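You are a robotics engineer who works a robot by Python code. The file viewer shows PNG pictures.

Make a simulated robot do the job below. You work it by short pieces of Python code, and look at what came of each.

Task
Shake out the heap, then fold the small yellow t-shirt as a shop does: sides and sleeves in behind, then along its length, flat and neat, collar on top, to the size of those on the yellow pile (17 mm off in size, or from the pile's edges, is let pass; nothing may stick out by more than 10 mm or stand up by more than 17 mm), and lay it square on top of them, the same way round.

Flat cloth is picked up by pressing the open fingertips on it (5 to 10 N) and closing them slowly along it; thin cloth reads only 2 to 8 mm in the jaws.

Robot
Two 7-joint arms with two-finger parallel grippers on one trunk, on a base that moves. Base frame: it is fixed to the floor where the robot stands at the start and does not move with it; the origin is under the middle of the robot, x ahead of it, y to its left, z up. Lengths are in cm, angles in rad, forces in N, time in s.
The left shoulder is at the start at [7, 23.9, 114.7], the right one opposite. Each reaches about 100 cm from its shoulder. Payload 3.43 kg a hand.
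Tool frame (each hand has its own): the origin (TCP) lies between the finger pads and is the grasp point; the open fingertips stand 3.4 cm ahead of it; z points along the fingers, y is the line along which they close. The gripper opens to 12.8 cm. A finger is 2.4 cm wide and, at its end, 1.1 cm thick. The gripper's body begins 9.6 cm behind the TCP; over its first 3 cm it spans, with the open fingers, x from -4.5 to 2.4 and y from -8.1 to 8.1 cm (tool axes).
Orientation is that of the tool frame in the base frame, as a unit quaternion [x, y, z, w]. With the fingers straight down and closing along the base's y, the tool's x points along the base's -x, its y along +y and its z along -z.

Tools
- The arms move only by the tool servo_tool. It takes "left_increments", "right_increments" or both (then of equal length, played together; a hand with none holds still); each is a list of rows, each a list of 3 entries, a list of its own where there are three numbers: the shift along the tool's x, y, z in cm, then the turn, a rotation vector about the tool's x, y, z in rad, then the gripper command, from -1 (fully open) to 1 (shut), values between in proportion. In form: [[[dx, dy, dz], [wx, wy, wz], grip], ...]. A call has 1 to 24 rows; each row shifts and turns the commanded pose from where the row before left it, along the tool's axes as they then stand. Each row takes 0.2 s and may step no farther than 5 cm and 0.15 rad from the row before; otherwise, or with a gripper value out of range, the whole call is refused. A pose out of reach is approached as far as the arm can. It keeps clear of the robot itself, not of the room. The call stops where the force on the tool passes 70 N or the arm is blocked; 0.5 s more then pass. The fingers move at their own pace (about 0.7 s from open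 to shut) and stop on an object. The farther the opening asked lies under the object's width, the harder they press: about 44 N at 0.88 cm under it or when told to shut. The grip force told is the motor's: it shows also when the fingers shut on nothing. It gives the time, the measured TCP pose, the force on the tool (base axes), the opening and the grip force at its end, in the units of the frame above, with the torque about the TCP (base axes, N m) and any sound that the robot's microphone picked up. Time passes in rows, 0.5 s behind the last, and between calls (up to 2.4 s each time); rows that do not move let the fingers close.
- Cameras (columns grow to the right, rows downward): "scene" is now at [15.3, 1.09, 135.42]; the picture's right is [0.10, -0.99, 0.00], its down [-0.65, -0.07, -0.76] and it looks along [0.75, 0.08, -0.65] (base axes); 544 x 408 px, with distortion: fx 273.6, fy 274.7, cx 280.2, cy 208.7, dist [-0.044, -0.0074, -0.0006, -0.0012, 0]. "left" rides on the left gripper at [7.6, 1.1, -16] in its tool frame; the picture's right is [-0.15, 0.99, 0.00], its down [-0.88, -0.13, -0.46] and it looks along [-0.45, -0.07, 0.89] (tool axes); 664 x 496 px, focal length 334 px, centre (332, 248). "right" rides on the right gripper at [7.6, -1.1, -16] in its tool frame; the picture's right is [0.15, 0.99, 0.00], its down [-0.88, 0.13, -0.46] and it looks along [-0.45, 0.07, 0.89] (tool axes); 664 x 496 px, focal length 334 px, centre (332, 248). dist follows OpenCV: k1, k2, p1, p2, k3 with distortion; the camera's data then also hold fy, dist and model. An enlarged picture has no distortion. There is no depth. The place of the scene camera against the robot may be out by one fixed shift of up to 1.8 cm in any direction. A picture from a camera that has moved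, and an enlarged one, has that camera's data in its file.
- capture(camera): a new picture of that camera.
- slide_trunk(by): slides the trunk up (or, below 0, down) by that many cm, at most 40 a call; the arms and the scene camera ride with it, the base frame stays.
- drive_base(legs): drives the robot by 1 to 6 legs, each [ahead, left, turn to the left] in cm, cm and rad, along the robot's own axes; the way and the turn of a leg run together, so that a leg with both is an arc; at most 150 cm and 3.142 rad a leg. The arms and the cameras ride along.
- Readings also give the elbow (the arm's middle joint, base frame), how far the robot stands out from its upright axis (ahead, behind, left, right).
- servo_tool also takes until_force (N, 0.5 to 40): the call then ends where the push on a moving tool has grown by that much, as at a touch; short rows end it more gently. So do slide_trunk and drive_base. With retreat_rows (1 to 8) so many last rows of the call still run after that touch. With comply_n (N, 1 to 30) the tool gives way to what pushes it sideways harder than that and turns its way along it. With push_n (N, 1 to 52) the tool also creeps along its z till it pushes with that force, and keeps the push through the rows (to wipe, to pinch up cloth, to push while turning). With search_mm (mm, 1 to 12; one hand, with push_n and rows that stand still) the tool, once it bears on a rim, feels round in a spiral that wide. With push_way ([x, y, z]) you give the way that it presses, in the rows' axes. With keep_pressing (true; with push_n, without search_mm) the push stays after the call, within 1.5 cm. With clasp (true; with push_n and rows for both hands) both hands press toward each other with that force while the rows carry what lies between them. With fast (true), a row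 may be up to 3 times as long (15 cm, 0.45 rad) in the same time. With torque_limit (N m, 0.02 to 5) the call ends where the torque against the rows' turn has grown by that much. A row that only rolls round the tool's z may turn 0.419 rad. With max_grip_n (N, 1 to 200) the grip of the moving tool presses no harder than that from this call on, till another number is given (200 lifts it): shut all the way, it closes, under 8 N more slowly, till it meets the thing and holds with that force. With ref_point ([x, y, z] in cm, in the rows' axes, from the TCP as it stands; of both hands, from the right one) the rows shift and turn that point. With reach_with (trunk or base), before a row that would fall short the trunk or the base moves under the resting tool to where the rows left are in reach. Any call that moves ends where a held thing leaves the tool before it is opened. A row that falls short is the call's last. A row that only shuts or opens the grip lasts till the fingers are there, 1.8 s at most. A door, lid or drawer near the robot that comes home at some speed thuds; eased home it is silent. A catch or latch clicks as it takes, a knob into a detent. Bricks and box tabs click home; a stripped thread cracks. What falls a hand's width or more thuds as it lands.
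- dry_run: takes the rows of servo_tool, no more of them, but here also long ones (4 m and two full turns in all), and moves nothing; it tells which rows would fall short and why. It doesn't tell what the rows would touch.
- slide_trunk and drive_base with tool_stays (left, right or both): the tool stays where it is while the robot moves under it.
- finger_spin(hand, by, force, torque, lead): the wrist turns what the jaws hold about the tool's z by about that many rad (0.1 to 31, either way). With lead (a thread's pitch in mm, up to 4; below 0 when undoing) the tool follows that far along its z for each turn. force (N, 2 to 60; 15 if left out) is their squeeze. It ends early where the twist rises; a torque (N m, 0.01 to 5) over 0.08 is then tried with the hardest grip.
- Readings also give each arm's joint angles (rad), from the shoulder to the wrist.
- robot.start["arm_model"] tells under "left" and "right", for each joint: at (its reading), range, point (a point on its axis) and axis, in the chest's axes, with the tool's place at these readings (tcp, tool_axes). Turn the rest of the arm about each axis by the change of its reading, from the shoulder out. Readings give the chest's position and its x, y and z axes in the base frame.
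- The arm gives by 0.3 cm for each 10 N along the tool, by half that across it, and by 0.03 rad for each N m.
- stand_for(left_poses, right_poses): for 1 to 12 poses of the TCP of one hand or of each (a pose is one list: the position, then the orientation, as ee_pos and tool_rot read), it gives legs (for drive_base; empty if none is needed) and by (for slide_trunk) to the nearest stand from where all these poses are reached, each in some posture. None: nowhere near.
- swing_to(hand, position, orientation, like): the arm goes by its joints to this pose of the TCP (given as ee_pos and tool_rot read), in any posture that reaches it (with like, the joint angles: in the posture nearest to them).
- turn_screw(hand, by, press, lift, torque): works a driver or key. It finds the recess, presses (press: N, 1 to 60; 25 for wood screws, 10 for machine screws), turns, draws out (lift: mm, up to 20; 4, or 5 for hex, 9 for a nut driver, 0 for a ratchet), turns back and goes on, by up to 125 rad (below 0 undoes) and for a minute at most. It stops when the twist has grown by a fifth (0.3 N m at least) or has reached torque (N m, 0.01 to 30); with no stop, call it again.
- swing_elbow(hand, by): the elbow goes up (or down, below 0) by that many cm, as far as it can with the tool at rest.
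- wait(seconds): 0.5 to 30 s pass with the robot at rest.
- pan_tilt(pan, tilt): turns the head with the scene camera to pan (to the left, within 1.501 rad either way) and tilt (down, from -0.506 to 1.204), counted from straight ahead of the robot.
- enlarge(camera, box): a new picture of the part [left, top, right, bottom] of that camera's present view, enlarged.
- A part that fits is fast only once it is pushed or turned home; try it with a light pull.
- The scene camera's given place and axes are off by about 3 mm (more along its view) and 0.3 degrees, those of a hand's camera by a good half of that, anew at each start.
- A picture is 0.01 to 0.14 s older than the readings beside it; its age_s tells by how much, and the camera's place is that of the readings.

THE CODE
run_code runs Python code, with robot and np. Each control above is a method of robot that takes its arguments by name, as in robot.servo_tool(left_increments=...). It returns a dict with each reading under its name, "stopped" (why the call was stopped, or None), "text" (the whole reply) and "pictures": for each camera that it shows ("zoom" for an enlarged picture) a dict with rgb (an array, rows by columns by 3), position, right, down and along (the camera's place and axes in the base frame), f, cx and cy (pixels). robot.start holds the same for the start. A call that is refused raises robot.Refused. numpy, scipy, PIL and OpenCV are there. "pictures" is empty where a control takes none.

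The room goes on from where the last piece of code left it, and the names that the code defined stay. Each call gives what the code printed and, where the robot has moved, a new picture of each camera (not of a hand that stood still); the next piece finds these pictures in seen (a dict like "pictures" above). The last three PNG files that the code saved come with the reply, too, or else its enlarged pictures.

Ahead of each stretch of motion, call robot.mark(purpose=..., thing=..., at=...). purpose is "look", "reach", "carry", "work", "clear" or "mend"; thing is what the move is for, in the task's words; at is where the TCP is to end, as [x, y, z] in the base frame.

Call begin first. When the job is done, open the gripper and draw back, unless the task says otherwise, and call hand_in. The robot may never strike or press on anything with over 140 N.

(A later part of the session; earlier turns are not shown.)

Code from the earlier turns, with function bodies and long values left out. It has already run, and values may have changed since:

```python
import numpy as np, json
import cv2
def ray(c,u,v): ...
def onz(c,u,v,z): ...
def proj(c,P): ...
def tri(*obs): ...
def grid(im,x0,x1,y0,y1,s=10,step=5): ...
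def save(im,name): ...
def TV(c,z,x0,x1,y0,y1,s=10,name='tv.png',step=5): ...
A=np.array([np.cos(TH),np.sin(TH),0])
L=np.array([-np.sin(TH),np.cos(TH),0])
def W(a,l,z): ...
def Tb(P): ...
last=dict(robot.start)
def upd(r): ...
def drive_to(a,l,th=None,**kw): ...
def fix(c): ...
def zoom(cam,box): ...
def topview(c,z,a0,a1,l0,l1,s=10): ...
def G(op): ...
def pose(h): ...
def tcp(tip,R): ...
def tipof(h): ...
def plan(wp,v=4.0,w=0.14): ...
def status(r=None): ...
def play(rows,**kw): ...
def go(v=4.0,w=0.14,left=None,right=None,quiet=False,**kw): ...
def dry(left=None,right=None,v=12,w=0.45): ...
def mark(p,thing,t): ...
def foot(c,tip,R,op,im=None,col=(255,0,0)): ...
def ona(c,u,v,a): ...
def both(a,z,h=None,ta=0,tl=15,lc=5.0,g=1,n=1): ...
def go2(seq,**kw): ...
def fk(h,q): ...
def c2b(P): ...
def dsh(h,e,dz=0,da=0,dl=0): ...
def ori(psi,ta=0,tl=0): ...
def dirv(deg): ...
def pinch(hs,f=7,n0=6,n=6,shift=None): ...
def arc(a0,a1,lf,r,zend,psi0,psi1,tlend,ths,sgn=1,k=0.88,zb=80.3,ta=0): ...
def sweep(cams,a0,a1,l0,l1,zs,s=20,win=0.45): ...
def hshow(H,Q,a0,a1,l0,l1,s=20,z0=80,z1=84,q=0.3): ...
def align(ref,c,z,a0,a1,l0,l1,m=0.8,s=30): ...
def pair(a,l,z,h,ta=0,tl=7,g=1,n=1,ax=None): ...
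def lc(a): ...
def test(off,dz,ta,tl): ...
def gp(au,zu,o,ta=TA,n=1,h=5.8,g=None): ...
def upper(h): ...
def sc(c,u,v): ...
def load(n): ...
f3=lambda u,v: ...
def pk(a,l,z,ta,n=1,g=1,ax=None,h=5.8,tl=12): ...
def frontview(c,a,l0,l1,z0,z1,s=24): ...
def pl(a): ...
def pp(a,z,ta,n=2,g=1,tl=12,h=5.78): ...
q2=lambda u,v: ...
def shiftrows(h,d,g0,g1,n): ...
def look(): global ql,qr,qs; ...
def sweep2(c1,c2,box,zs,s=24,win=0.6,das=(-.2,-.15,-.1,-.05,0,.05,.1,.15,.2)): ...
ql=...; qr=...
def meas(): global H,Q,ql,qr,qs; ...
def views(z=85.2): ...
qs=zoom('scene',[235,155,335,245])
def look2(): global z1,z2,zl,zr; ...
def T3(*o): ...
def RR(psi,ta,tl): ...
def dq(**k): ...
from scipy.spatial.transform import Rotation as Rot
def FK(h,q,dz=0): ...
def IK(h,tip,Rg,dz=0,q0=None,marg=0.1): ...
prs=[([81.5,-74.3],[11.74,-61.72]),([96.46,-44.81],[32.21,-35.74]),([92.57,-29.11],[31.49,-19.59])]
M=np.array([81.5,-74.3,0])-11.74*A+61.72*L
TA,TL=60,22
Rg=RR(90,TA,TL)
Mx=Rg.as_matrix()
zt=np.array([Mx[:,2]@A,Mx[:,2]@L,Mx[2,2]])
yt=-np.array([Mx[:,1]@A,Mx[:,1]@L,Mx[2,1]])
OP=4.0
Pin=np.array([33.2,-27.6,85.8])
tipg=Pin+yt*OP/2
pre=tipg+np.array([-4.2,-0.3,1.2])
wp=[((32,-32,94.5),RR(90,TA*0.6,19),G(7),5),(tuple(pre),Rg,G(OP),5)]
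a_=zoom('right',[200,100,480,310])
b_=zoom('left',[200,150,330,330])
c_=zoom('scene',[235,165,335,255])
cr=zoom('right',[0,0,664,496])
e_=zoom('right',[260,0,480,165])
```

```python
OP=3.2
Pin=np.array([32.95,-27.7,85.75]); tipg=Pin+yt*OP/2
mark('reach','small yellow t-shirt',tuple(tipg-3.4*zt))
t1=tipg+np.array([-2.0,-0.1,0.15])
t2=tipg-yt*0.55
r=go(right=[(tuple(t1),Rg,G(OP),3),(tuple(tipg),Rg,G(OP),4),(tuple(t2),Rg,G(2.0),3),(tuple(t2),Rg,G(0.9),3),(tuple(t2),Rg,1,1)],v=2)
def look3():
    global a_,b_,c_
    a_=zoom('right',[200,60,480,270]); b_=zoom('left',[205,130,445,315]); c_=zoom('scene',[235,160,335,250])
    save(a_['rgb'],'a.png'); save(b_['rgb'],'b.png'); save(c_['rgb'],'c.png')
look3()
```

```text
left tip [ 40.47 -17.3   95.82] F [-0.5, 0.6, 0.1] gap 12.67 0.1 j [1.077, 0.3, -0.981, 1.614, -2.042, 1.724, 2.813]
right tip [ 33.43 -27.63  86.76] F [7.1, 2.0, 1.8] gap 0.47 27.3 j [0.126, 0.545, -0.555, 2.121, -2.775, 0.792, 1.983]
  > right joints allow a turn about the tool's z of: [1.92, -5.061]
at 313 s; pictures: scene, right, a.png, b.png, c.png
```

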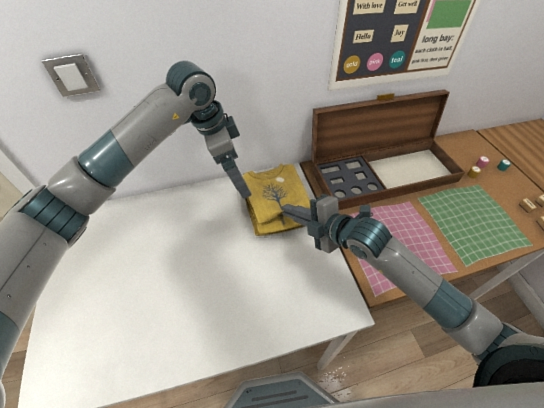

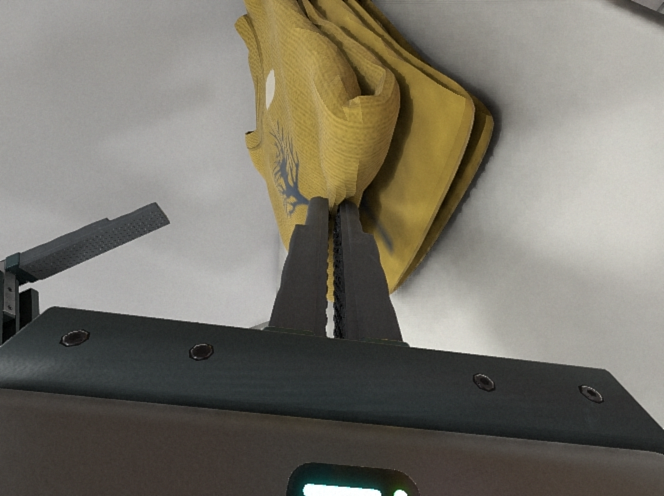

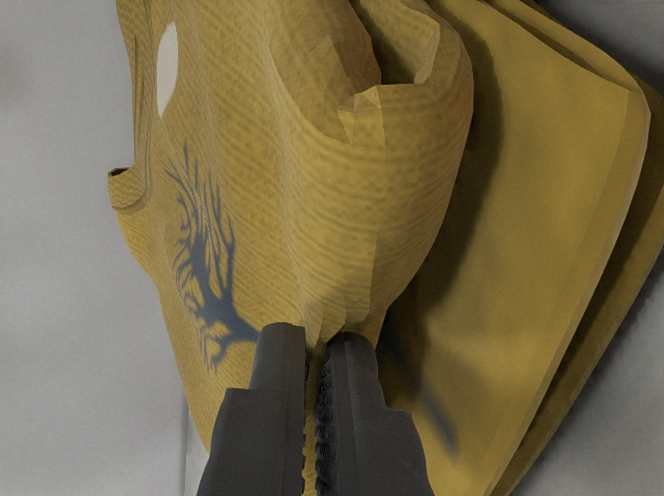

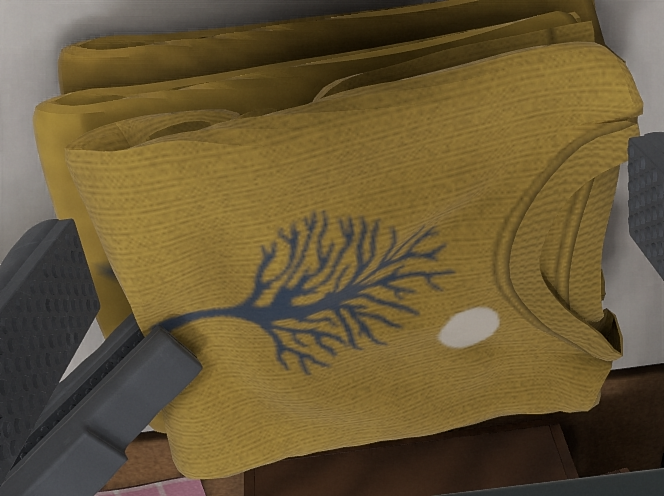

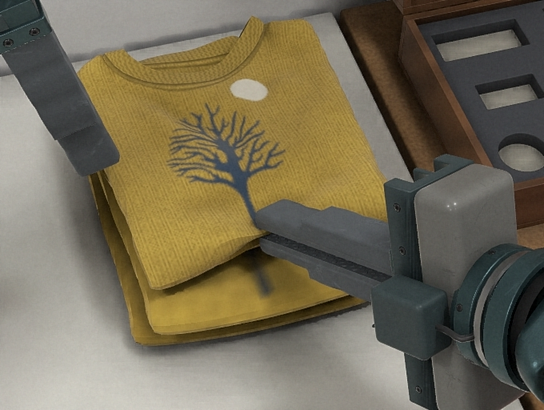

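```python
mark('work','small yellow t-shirt',(27.5,-29,90.5))
r=go(right=[((32.4,-27.7,88.6),Rg,1,4),((30.4,-27.8,89.3),Rg,1,4)],v=2)
look3()
```

```text
left tip [ 40.47 -17.3   95.83] F [-0.9, 0.5, -0.2] gap 12.67 0.1 j [1.077, 0.3, -0.981, 1.613, -2.042, 1.723, 2.813]
right tip [ 30.46 -27.79  89.25] F [7.8, 2.3, 1.4] gap 0.47 27.7 j [0.091, 0.578, -0.531, 2.243, -2.777, 0.876, 2.014]
  > right joints allow a turn about the tool's z of: [1.92, -5.236]
at 315 s; pictures: scene, right, a.png, b.png, c.png
```

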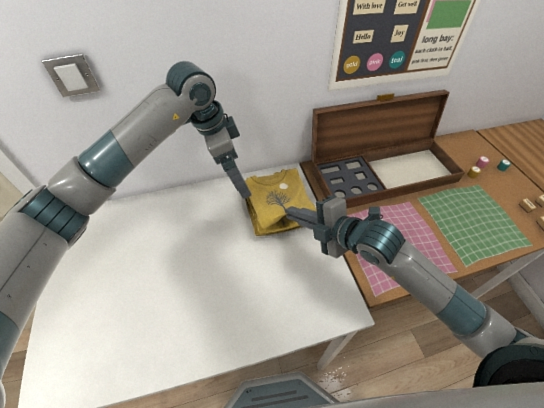

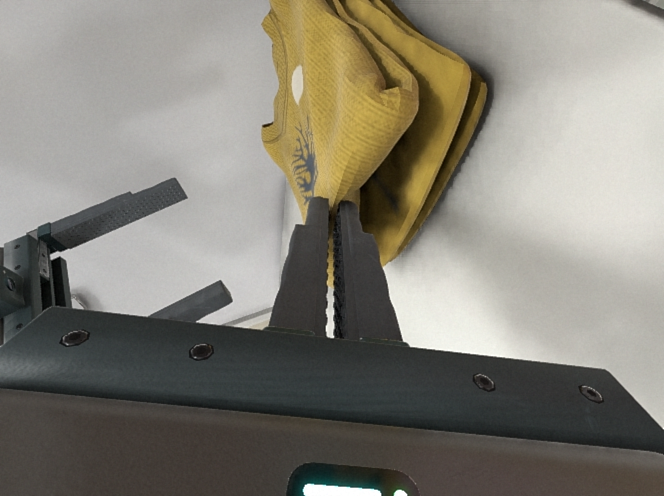

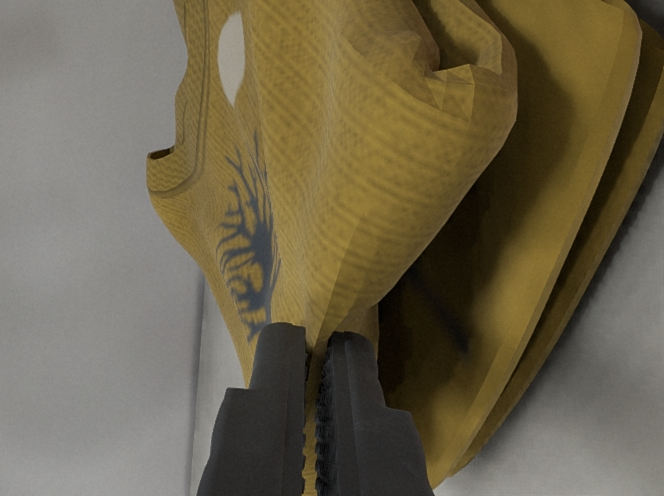

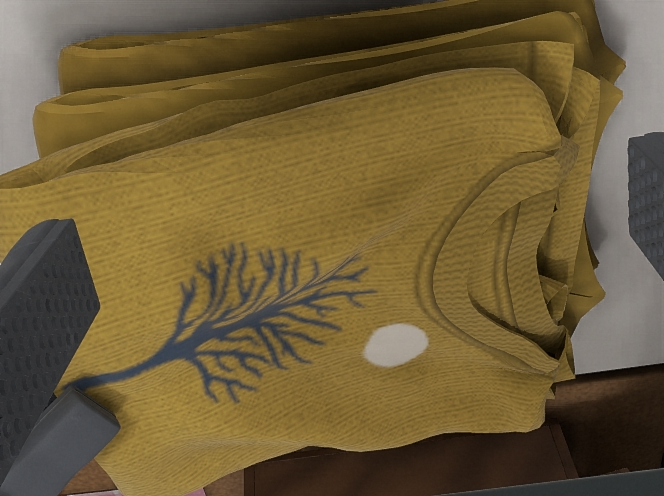

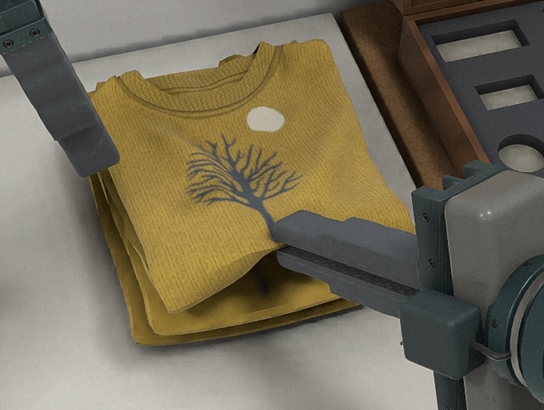

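```python
cl=zoom('left',[0,0,664,496]); b2_=zoom('left',[160,130,300,340])
t=topview(b_,85.6,26,54,-39,-15,s=22); t2=topview(c_,85.6,26,54,-39,-15,s=22)
save(np.hstack([grid(t,26,54,-39,-15,s=22,step=2),grid(t2,26,54,-39,-15,s=22,step=2)]),'tv.png')
print('L tip',T3((b_,560,160),(c_,135,70)))
print('R tip',T3((b_,562,372),(c_,266,42)))
print('hem L',Tb(onz(b_,574,43,84.7)),Tb(onz(b_,600,85,84.9)))
save(b2_['rgb'],'b2.png')
```

```text
L tip (array([ 48.41, -22.26,  86.85]), [0.37, 0.37])
R tip (array([ 48.79, -31.8 ,  87.16]), [0.06, 0.06])
hem L [ 49.01 -18.72  84.7 ] [ 49.99 -20.29  84.9 ]
at 315 s; pictures: tv.png, b2.png
```

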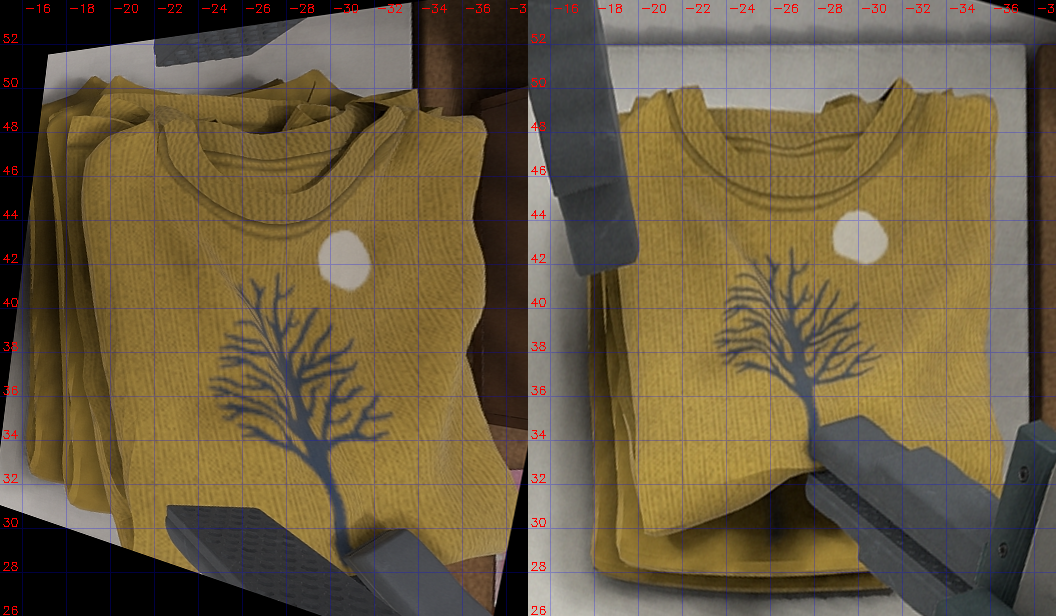

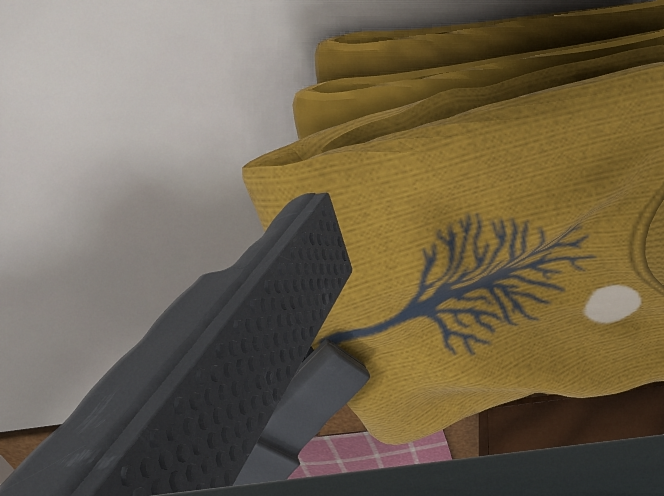

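```python
print('L corner',T3((b2_,243,167),(c_,170,313)))
mark('carry','small yellow t-shirt',(27.4,-29.2,87.7))
t3=np.array([30.1,-27.75,86.15])
r=go(right=[((30.1,-27.78,87.6),Rg,1,3),(tuple(t3),Rg,1,4)],v=2)
mark('clear','small yellow t-shirt',(22,-30,89))
t4=t3+yt*1.1
r=go(right=[(tuple(t3+yt*0.15),Rg,G(0.6),1),(tuple(t4),Rg,G(3.0),3),(tuple(t4+[-4.2,-0.8,0.0]),Rg,G(3.6),5)],v=2)
look3()
```

```text
L corner (array([ 28.77, -20.23,  86.94]), [0.02, 0.02])
left tip [ 40.48 -17.3   95.81] F [-0.9, 0.5, 0.0] gap 12.67 0.0 j [1.077, 0.3, -0.981, 1.613, -2.042, 1.723, 2.813]
right tip [ 30.07 -27.77  86.24] F [6.9, 2.2, 2.1] gap 0.47 27.5 j [-0.002, 0.49, -0.449, 2.187, -2.749, 0.834, 1.864]
  > right joints allow a turn about the tool's z of: [1.92, -5.061]
left tip [ 40.48 -17.3   95.8 ] F [-0.7, 0.6, -0.2] gap 12.67 0.0 j [1.077, 0.298, -0.981, 1.611, -2.042, 1.723, 2.812]
right tip [ 26.43 -28.5   87.01] F [7.7, 2.6, 0.9] gap 3.64 0.1 j [-0.106, 0.494, -0.377, 2.279, -2.735, 0.852, 1.817]
  > right joints allow a turn about the tool's z of: [1.92, -5.061]
at 320 s; pictures: scene, right, a.png, b.png, c.png
```

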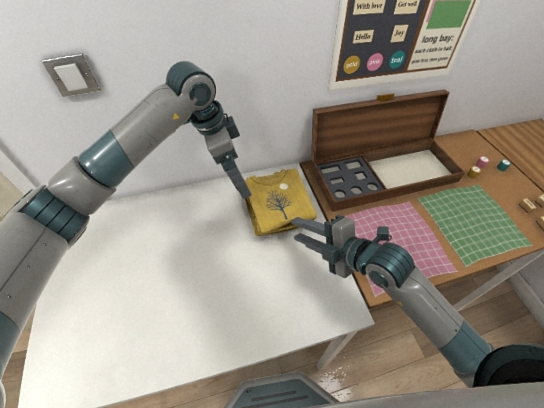

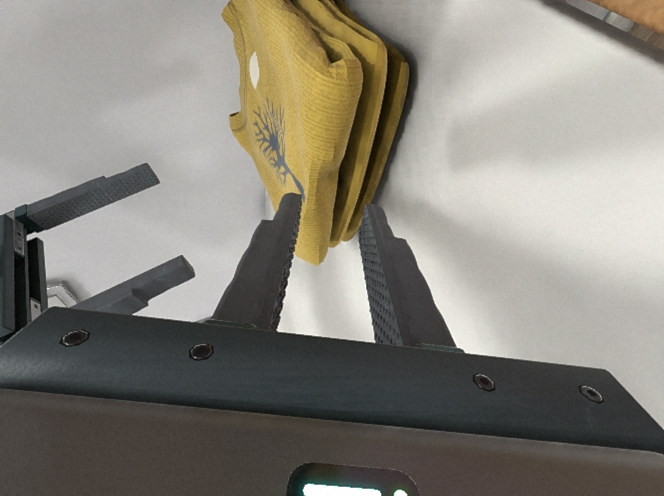

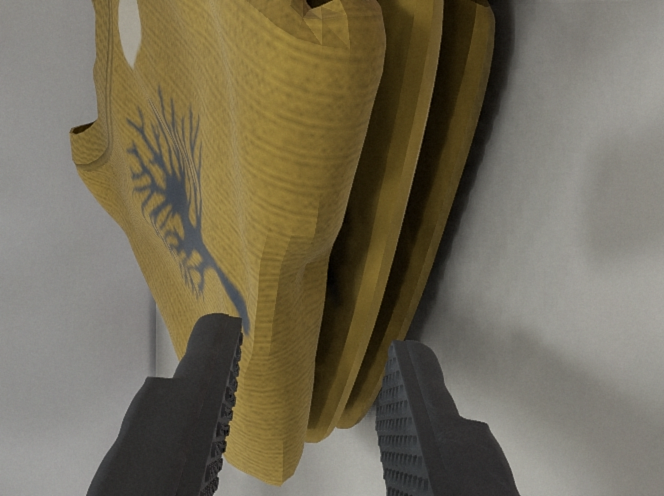

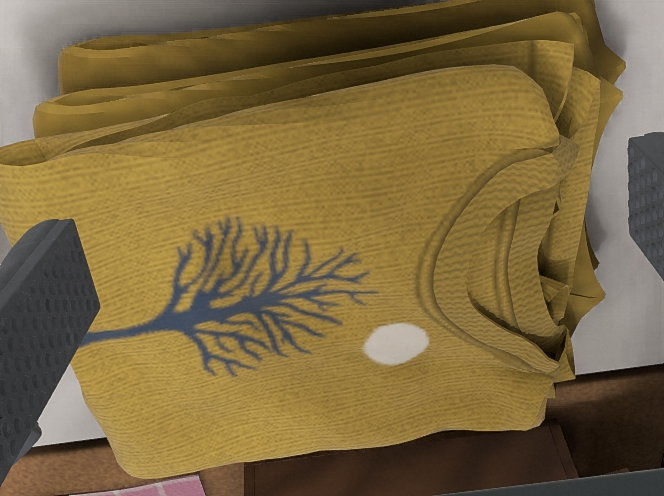

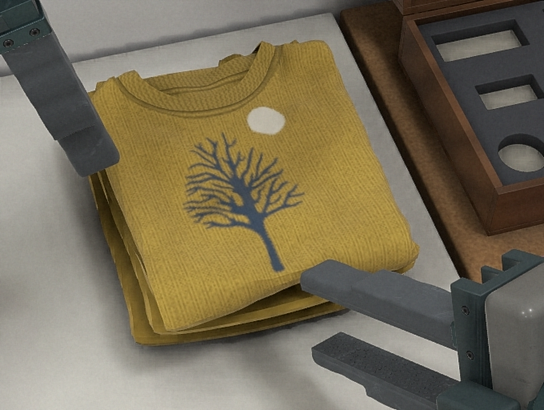

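```python
vp=pp(40,96,3,n=6,g=G(12.7),h=10,tl=14)
mark('reach','small yellow t-shirt',(40.5,-37.3,99.3))
wp=[((29,-32,94),RR(90,38,20),G(7),4),vp[1]]
print(dq(right=wp))
r=go(right=wp)
def meas2():
    global ql,qr,qs
    ql=zoom('left',[180,130,445,330]); qr=zoom('right',[222,130,487,330]); qs=zoom('scene',[235,160,335,250])
    save(np.hstack([ql['rgb'],qr['rgb']]),'o.png'); save(cv2.resize(qs['rgb'],None,fx=1.6,fy=1.6,interpolation=cv2.INTER_CUBIC),'o3.png')
meas()
meas2()
```

```text
every row is in reach
left tip [ 40.45 -17.31  95.84] F [-1.3, 0.2, -0.4] gap 12.67 0.2 j [1.075, 0.3, -0.981, 1.621, -2.042, 1.724, 2.817]
right tip [ 40.5  -37.32  96.11] F [0.6, 1.4, -1.1] gap 12.74 0.2 j [1.002, 0.494, -0.735, 1.52, -1.963, 1.841, 2.129]
  > right joints allow a turn about the tool's z of: [0.873, -5.061]
(np.float32(0.0873662), -0.05)
at 323 s; pictures: scene, right, o2.png, o.png, o3.png
```

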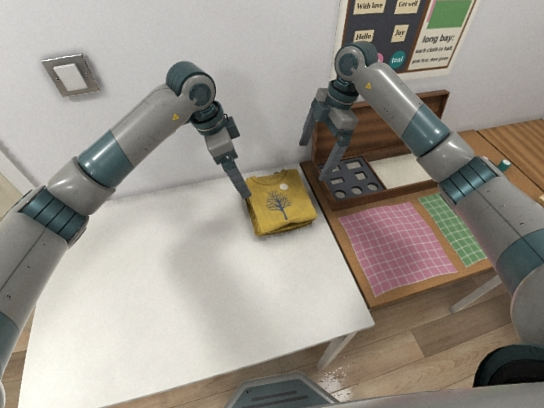

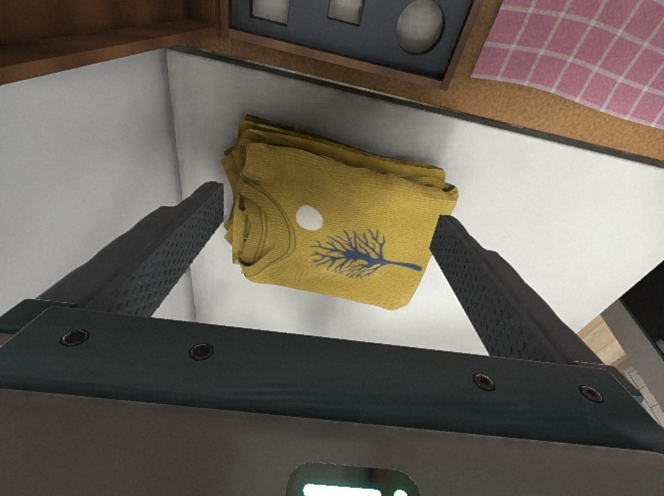

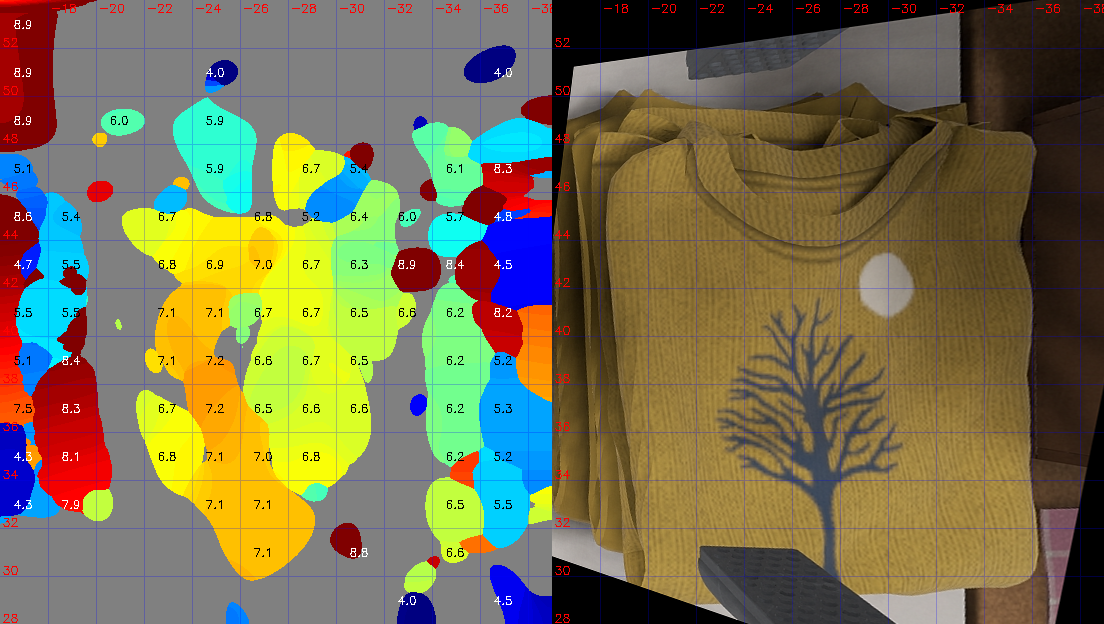

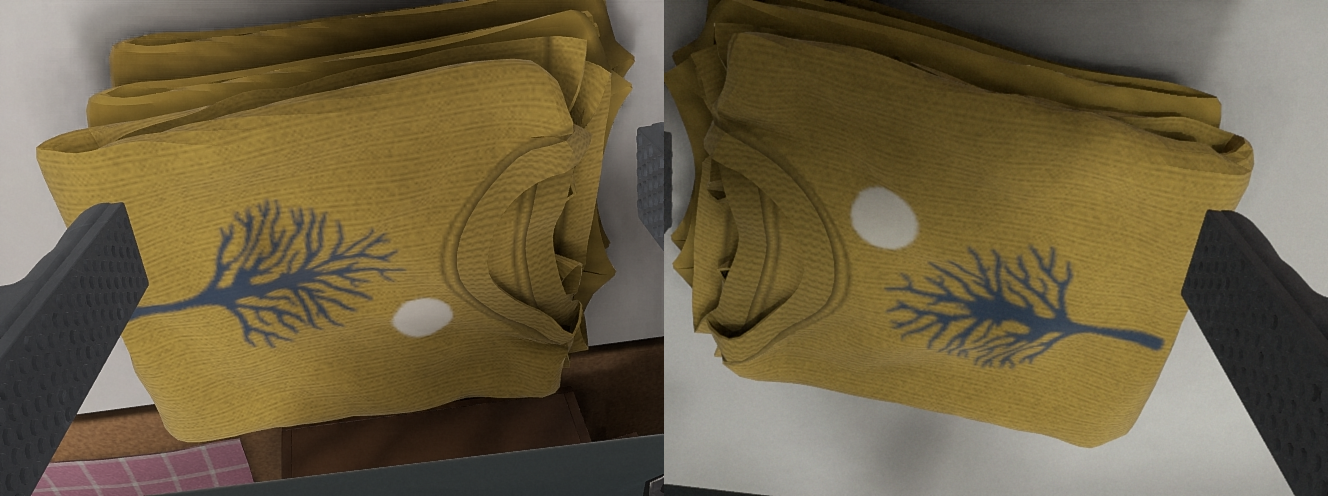

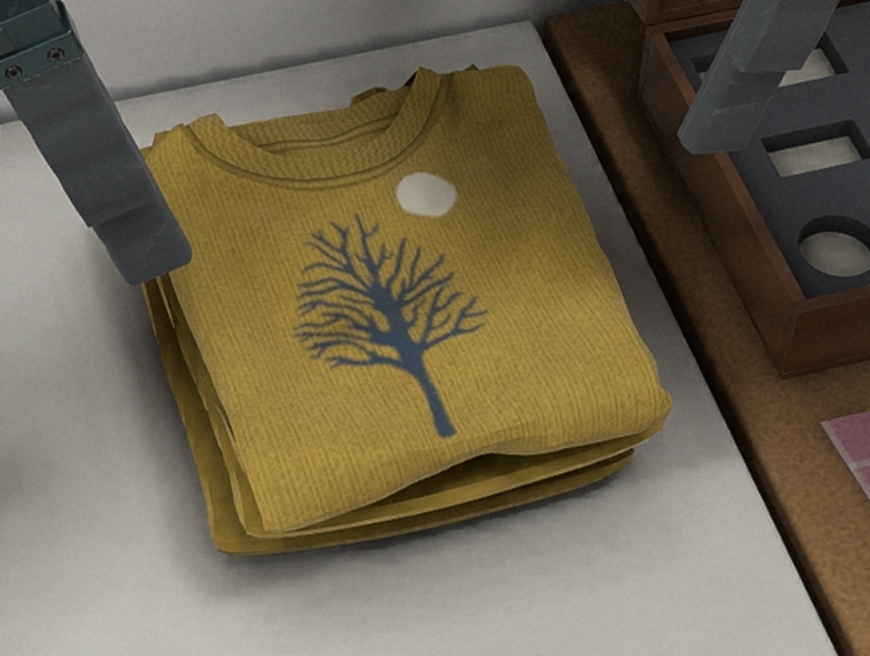

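```python
k=1.6
print('L corner',T3((ql,37,150),(qs,266/k,529/k),(qr,1093-664,446)))
print('R corner',T3((qr,1252-664,155),(qs,669/k,405/k),(ql,178,440)))
print('trunk end',T3((qr,1161-664,343),(qs,446/k,435/k)))
print('L tip',T3((ql,572,140),(qs,212/k,114/k),(qr,708-664,322)))
print('R tip',T3((ql,575,340),(qs,426/k,67/k),(qr,707-664,140)))
print('R sh corner',T3((ql,558,392),(qs,520/k,67/k),(qr,734-664,35)))
print('pile L near',T3((ql,88,100),(qs,248/k,534/k)),'pile R near',T3((qr,1221-664,100),(qs,663/k,425/k)))
```

```text
L corner (array([ 29.14, -19.44,  86.23]), [0.25, 0.9, 1.06])
R corner (array([ 29.71, -35.89,  86.24]), [0.11, 0.15, 0.2])
trunk end (array([ 29.76, -27.06,  87.3 ]), [0.03, 0.03])
L tip (array([ 48.7 , -22.13,  86.58]), [0.59, 0.33, 0.34])
R tip (array([ 48.98, -31.86,  86.97]), [0.14, 0.03, 0.15])
R sh corner (array([ 48.44, -35.91,  86.38]), [0.02, 0.04, 0.03])
pile L near (array([ 30.2 , -19.46,  83.09]), [0.02, 0.02]) pile R near (array([ 30.54, -36.31,  83.44]), [0.01, 0.01])
at 323 s; pictures: none, as the robot has not moved
```

```python
mark('reach','small yellow t-shirt',(38.7,-27.4,89))
g_=G(12.7)
s1_=pp(38.7,89.5,0,n=4,g=g_,tl=9,h=5.7); s2_=pp(38.7,86.6,0,n=3,g=g_,tl=9,h=5.7); s3_=pp(38.7,85.65,0,n=4,g=g_,tl=9,h=5.7)
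print(s3_[0][0],s3_[1][0])
r=go2([s1_,s2_,s3_])
def look4():
    global a_,b_,c_
    a_=zoom('left',[120,100,560,400]); b_=zoom('right',[104,100,544,400]); c_=zoom('scene',[235,160,335,250])
    save(np.hstack([a_['rgb'],b_['rgb']]),'h.png'); save(cv2.resize(c_['rgb'],None,fx=1.6,fy=1.6,interpolation=cv2.INTER_CUBIC),'c.png')
look4()
```

```text
(np.float64(38.391750765986785), np.float64(-21.71874097914059), 85.65) (np.float64(39.00824923401322), np.float64(-33.10205902085941), 85.65)
left tip [ 38.48 -21.77  85.72] F [-0.6, 0.4, 1.1] gap 12.67 0.1 j [1.004, 0.175, -1.1, 1.438, -2.143, 1.649, 2.803]
right tip [ 39.07 -33.13  85.72] F [0.4, 0.6, 0.7] gap 12.74 0.1 j [0.972, 0.456, -0.983, 1.47, -2.014, 1.677, 2.204]
  > left joints allow a turn about the tool's z of: [5.934, -0.698]
  > right joints allow a turn about the tool's z of: [1.047, -5.236]
at 326 s; pictures: scene, right, left, h.png, c.png
```

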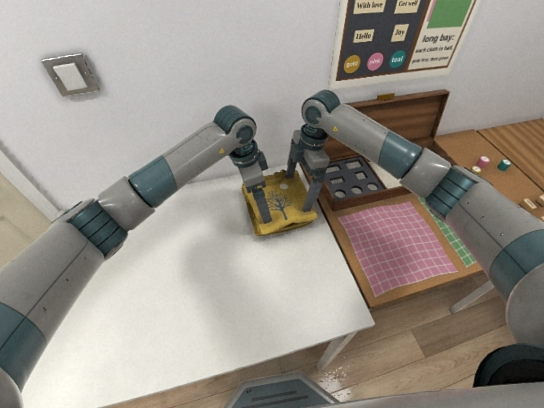

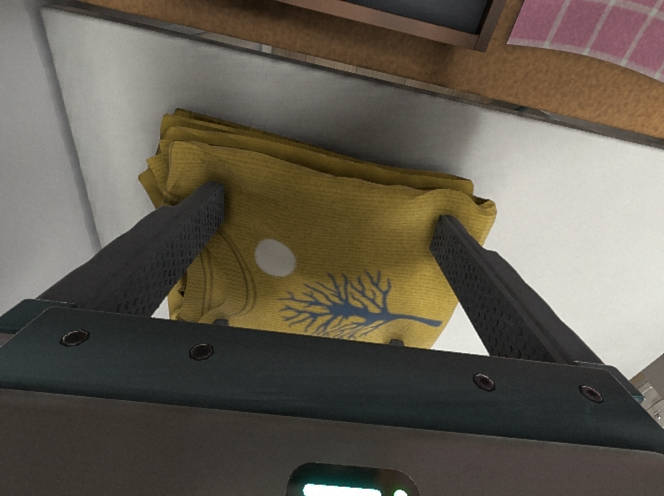

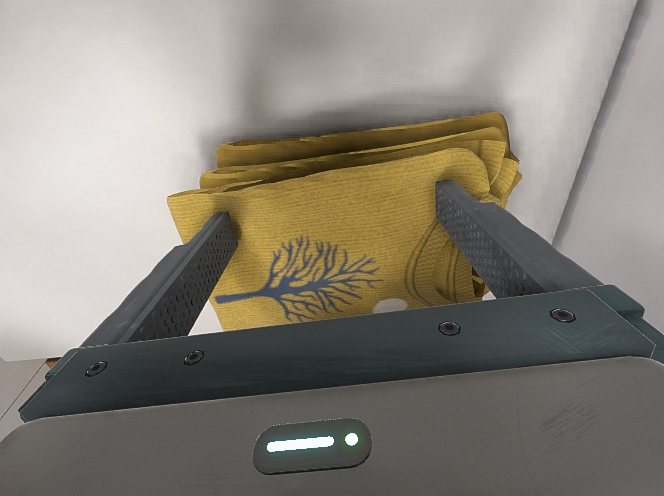

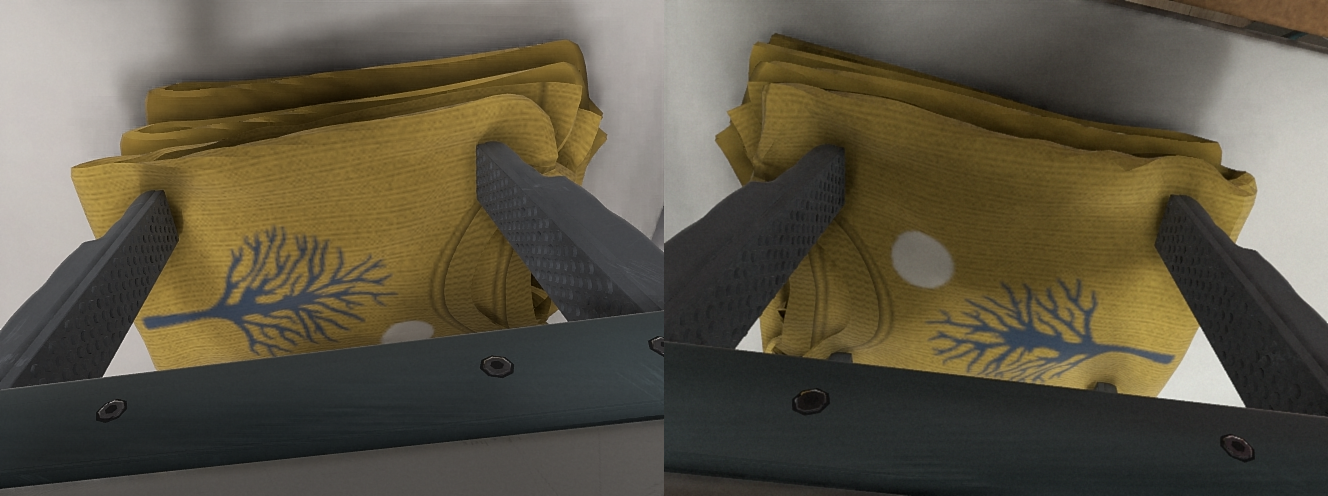

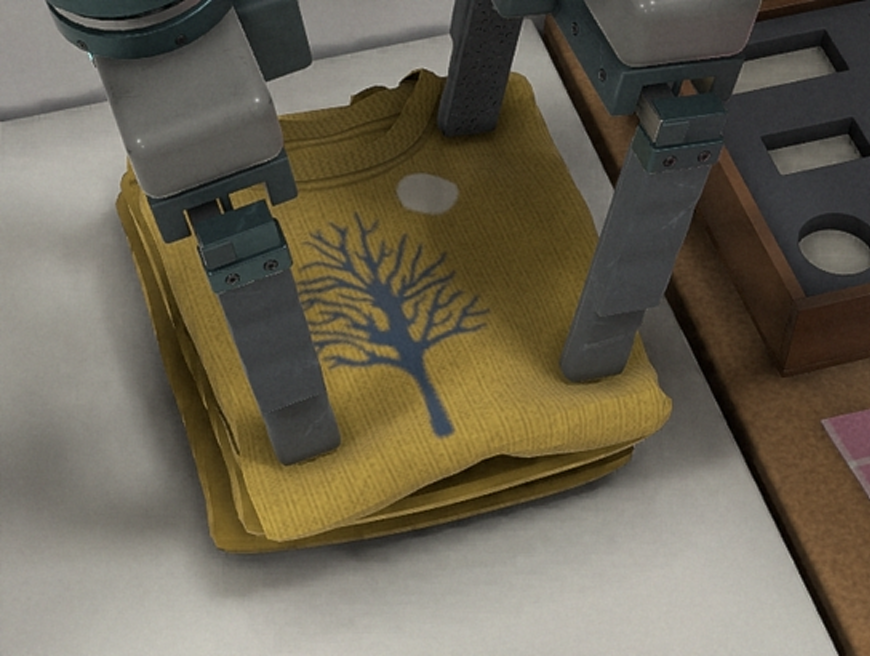

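```python
mark('work','small yellow t-shirt',(41.8,-27.3,89))
def stroke(d,z,sp):
    yw=np.degrees(sp/13.8)
    Lw=((38.42+d,-21.74+0.05*d+sp/2,z),Rot.from_euler('z',-yw,degrees=True)*s3_[0][1],g_,7)
    Rw=((39.02+d,-33.11+0.05*d-sp/2,z),Rot.from_euler('z',yw,degrees=True)*s3_[1][1],g_,7)
    return (Lw,Rw)
r=go2([stroke(1.7,85.55,0.25)],v=1.5)
look4()
```

```text
left tip [ 40.06 -21.46  85.48] F [-1.4, -0.2, 1.2] gap 12.67 0.1 j [1.019, 0.168, -1.096, 1.375, -2.135, 1.632, 2.749]
right tip [ 40.67 -33.12  85.53] F [-0.5, 0.3, 0.3] gap 12.74 0.1 j [0.991, 0.431, -0.988, 1.403, -2.021, 1.662, 2.161]
  > left joints allow a turn about the tool's z of: [5.76, -0.698]
  > right joints allow a turn about the tool's z of: [1.047, -5.236]
at 328 s; pictures: scene, right, left, h.png, c.png
```

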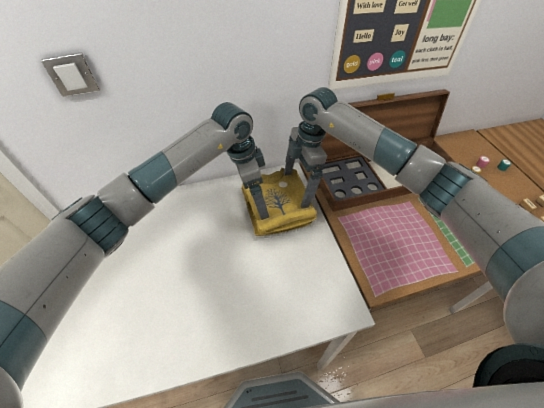

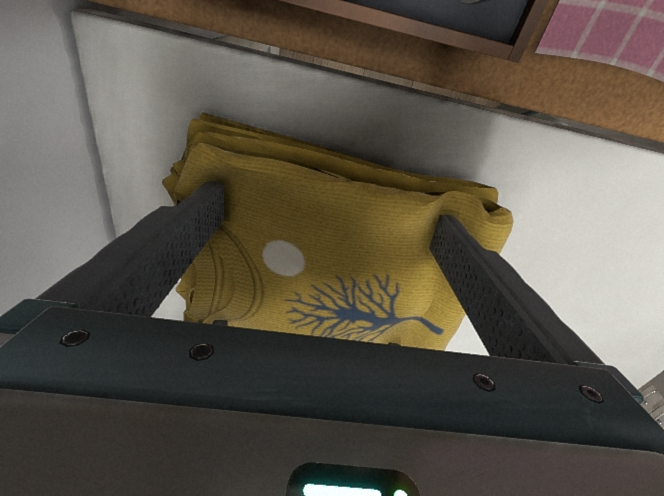

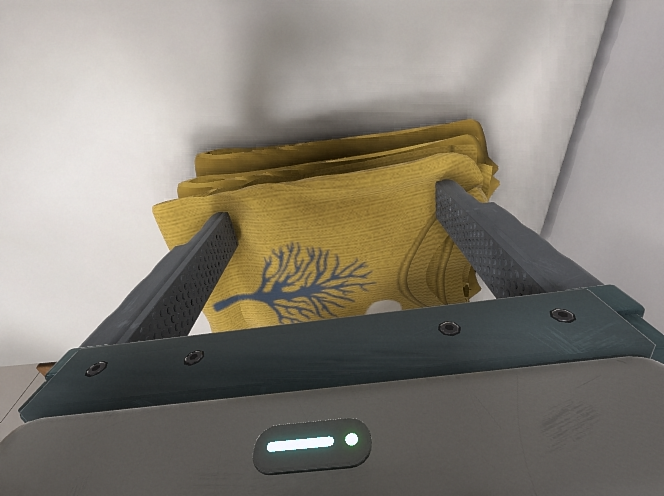

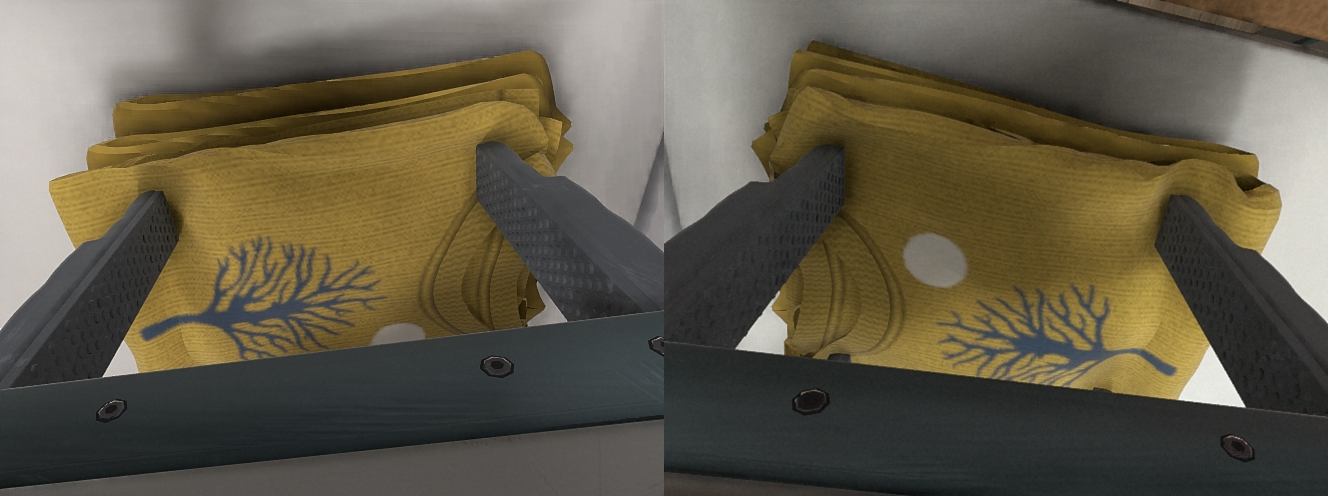

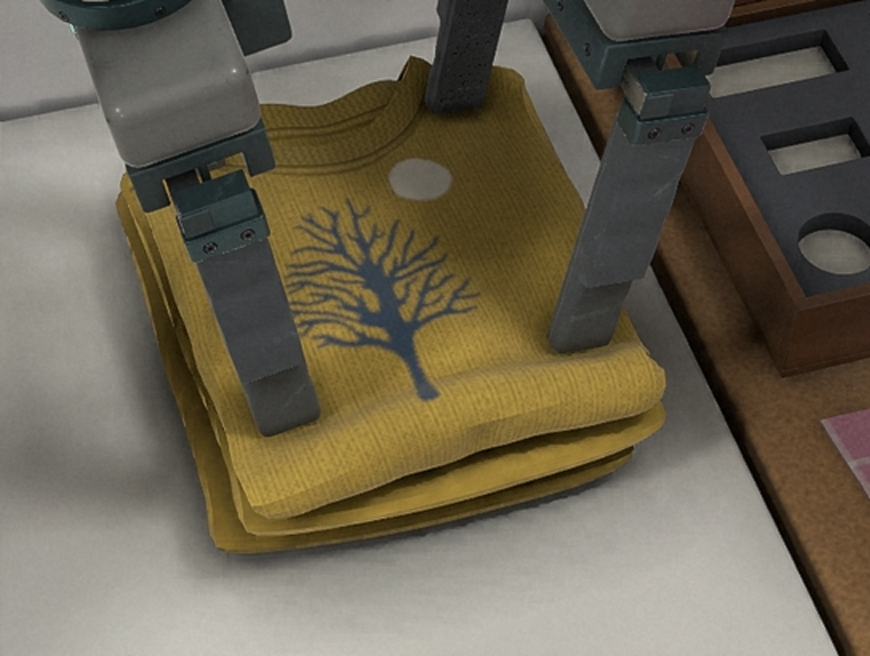

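```python
print('L corner',T3((a_,50,182),(c_,258/k,515/k)))
print('R corner',T3((b_,1280-664,200),(c_,664/k,385/k)))
print('trunk end',T3((b_,1171-664,371),(c_,429/k,397/k),(a_,143,332)))
print('logo',T3((b_,935-664,260),(c_,420/k,179/k)))
print('R sh corner',T3((b_,806-664,88),(c_,517/k,70/k)))
print('logo before',T3((qr,884-664,217),(qs,427/k,194/k),(ql,422,317)))
d1_=zoom('left',[400,120,520,300]); d2_=zoom('right',[140,110,260,320]); d3_=zoom('scene',[262,160,312,195])
save(np.hstack([d1_['rgb'],d2_['rgb']]),'d.png'); save(d3_['rgb'],'d3.png')
```

```text
L corner (array([ 29.38, -19.76,  85.29]), [0.02, 0.02])
R corner (array([ 30.42, -35.86,  86.28]), [0.1, 0.1])
trunk end (array([ 31.47, -26.73,  87.35]), [0.16, 0.18, 0.2])
logo (array([ 43.17, -29.86,  86.39]), [0.09, 0.09])
R sh corner (array([ 48.79, -35.95,  85.76]), [0.01, 0.01])
logo before (array([ 42.15, -29.83,  86.52]), [0.06, 0.11, 0.1])
at 331 s; pictures: d.png, d3.png
```

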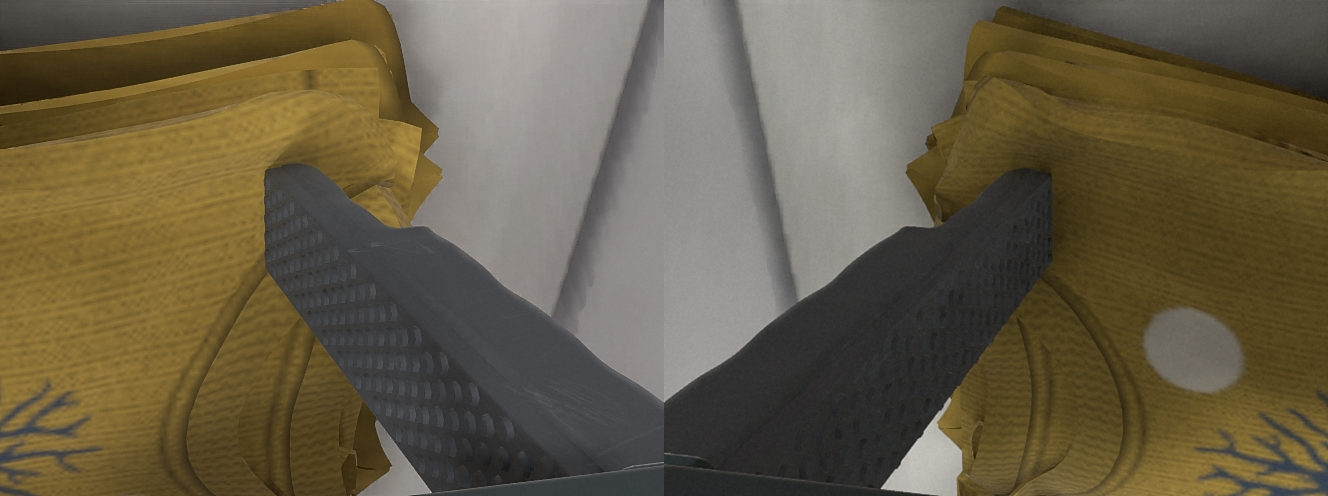

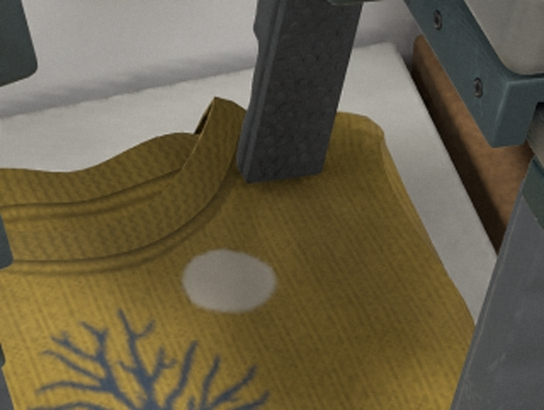

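```python
def farpose(h,afar,l,zfar,ta,n,op=12.7,tl=9,yaw=0):
    # pose given the far fingertip's centre
    sg=-1 if h=='left' else 1
    R_=Rot.from_euler('z',yaw,degrees=True)*RR(90*sg,ta,tl*sg)
    y=R_.apply([0,1,0]); y=np.array([y@A,y@L,y[2]]); y=y if y[0]>0 else -y
    return (tuple(np.array([afar,l,zfar])-y*(op/2+0.55)),R_,G(op),n)
def fingers(h):
    R_=Rot.from_quat(last[h+'_tool_rot']); y=R_.apply([0,1,0]); y=np.array([y@A,y@L,y[2]]); y=y if y[0]>0 else -y
    t=tipof(h); d=last[h+'_finger_gap']/2+0.55
    return np.round(t-y*d,2),np.round(t+y*d,2)
print(fingers('left'),fingers('right'))
fl,fr=fingers('left')[1],fingers('right')[1]
r=go(left=[farpose('left',fl[0],fl[1],85.15,-4.5,4,yaw=-1),farpose('left',fl[0]+1.4,fl[1]+0.0,85.15,-4.5,6,yaw=-1)],
     right=[farpose('right',fr[0],fr[1],85.05,-4.5,4,yaw=1),farpose('right',fr[0]+1.4,fr[1]+0.2,85.05,-4.5,6,yaw=1)],v=1.5)
print(fingers('left'),fingers('right'))
look4()
```

```text
(array([ 33.18, -21.77,  85.46]), array([ 46.93, -21.16,  85.5 ])) (array([ 33.76, -33.58,  85.5 ]), array([ 47.57, -32.66,  85.57]))
left tip [ 41.43 -21.39  85.76] F [-1.1, 0.6, 0.8] gap 12.67 0.0 j [1.054, 0.133, -1.07, 1.225, -2.058, 1.644, 2.655]
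right tip [ 42.11 -32.98  85.65] F [-1.1, -0.4, 0.7] gap 12.73 0.1 j [1.047, 0.363, -1.002, 1.229, -1.983, 1.703, 2.086]
  > left joints allow a turn about the tool's z of: [5.585, -0.698]
  > right joints allow a turn about the tool's z of: [1.222, -5.061]
(array([ 34.57, -21.63,  86.34]), array([ 48.29, -21.15,  85.19])) (array([ 35.24, -33.49,  86.19]), array([ 48.99, -32.47,  85.12]))
at 336 s; pictures: scene, right, left, h.png, c.png
```

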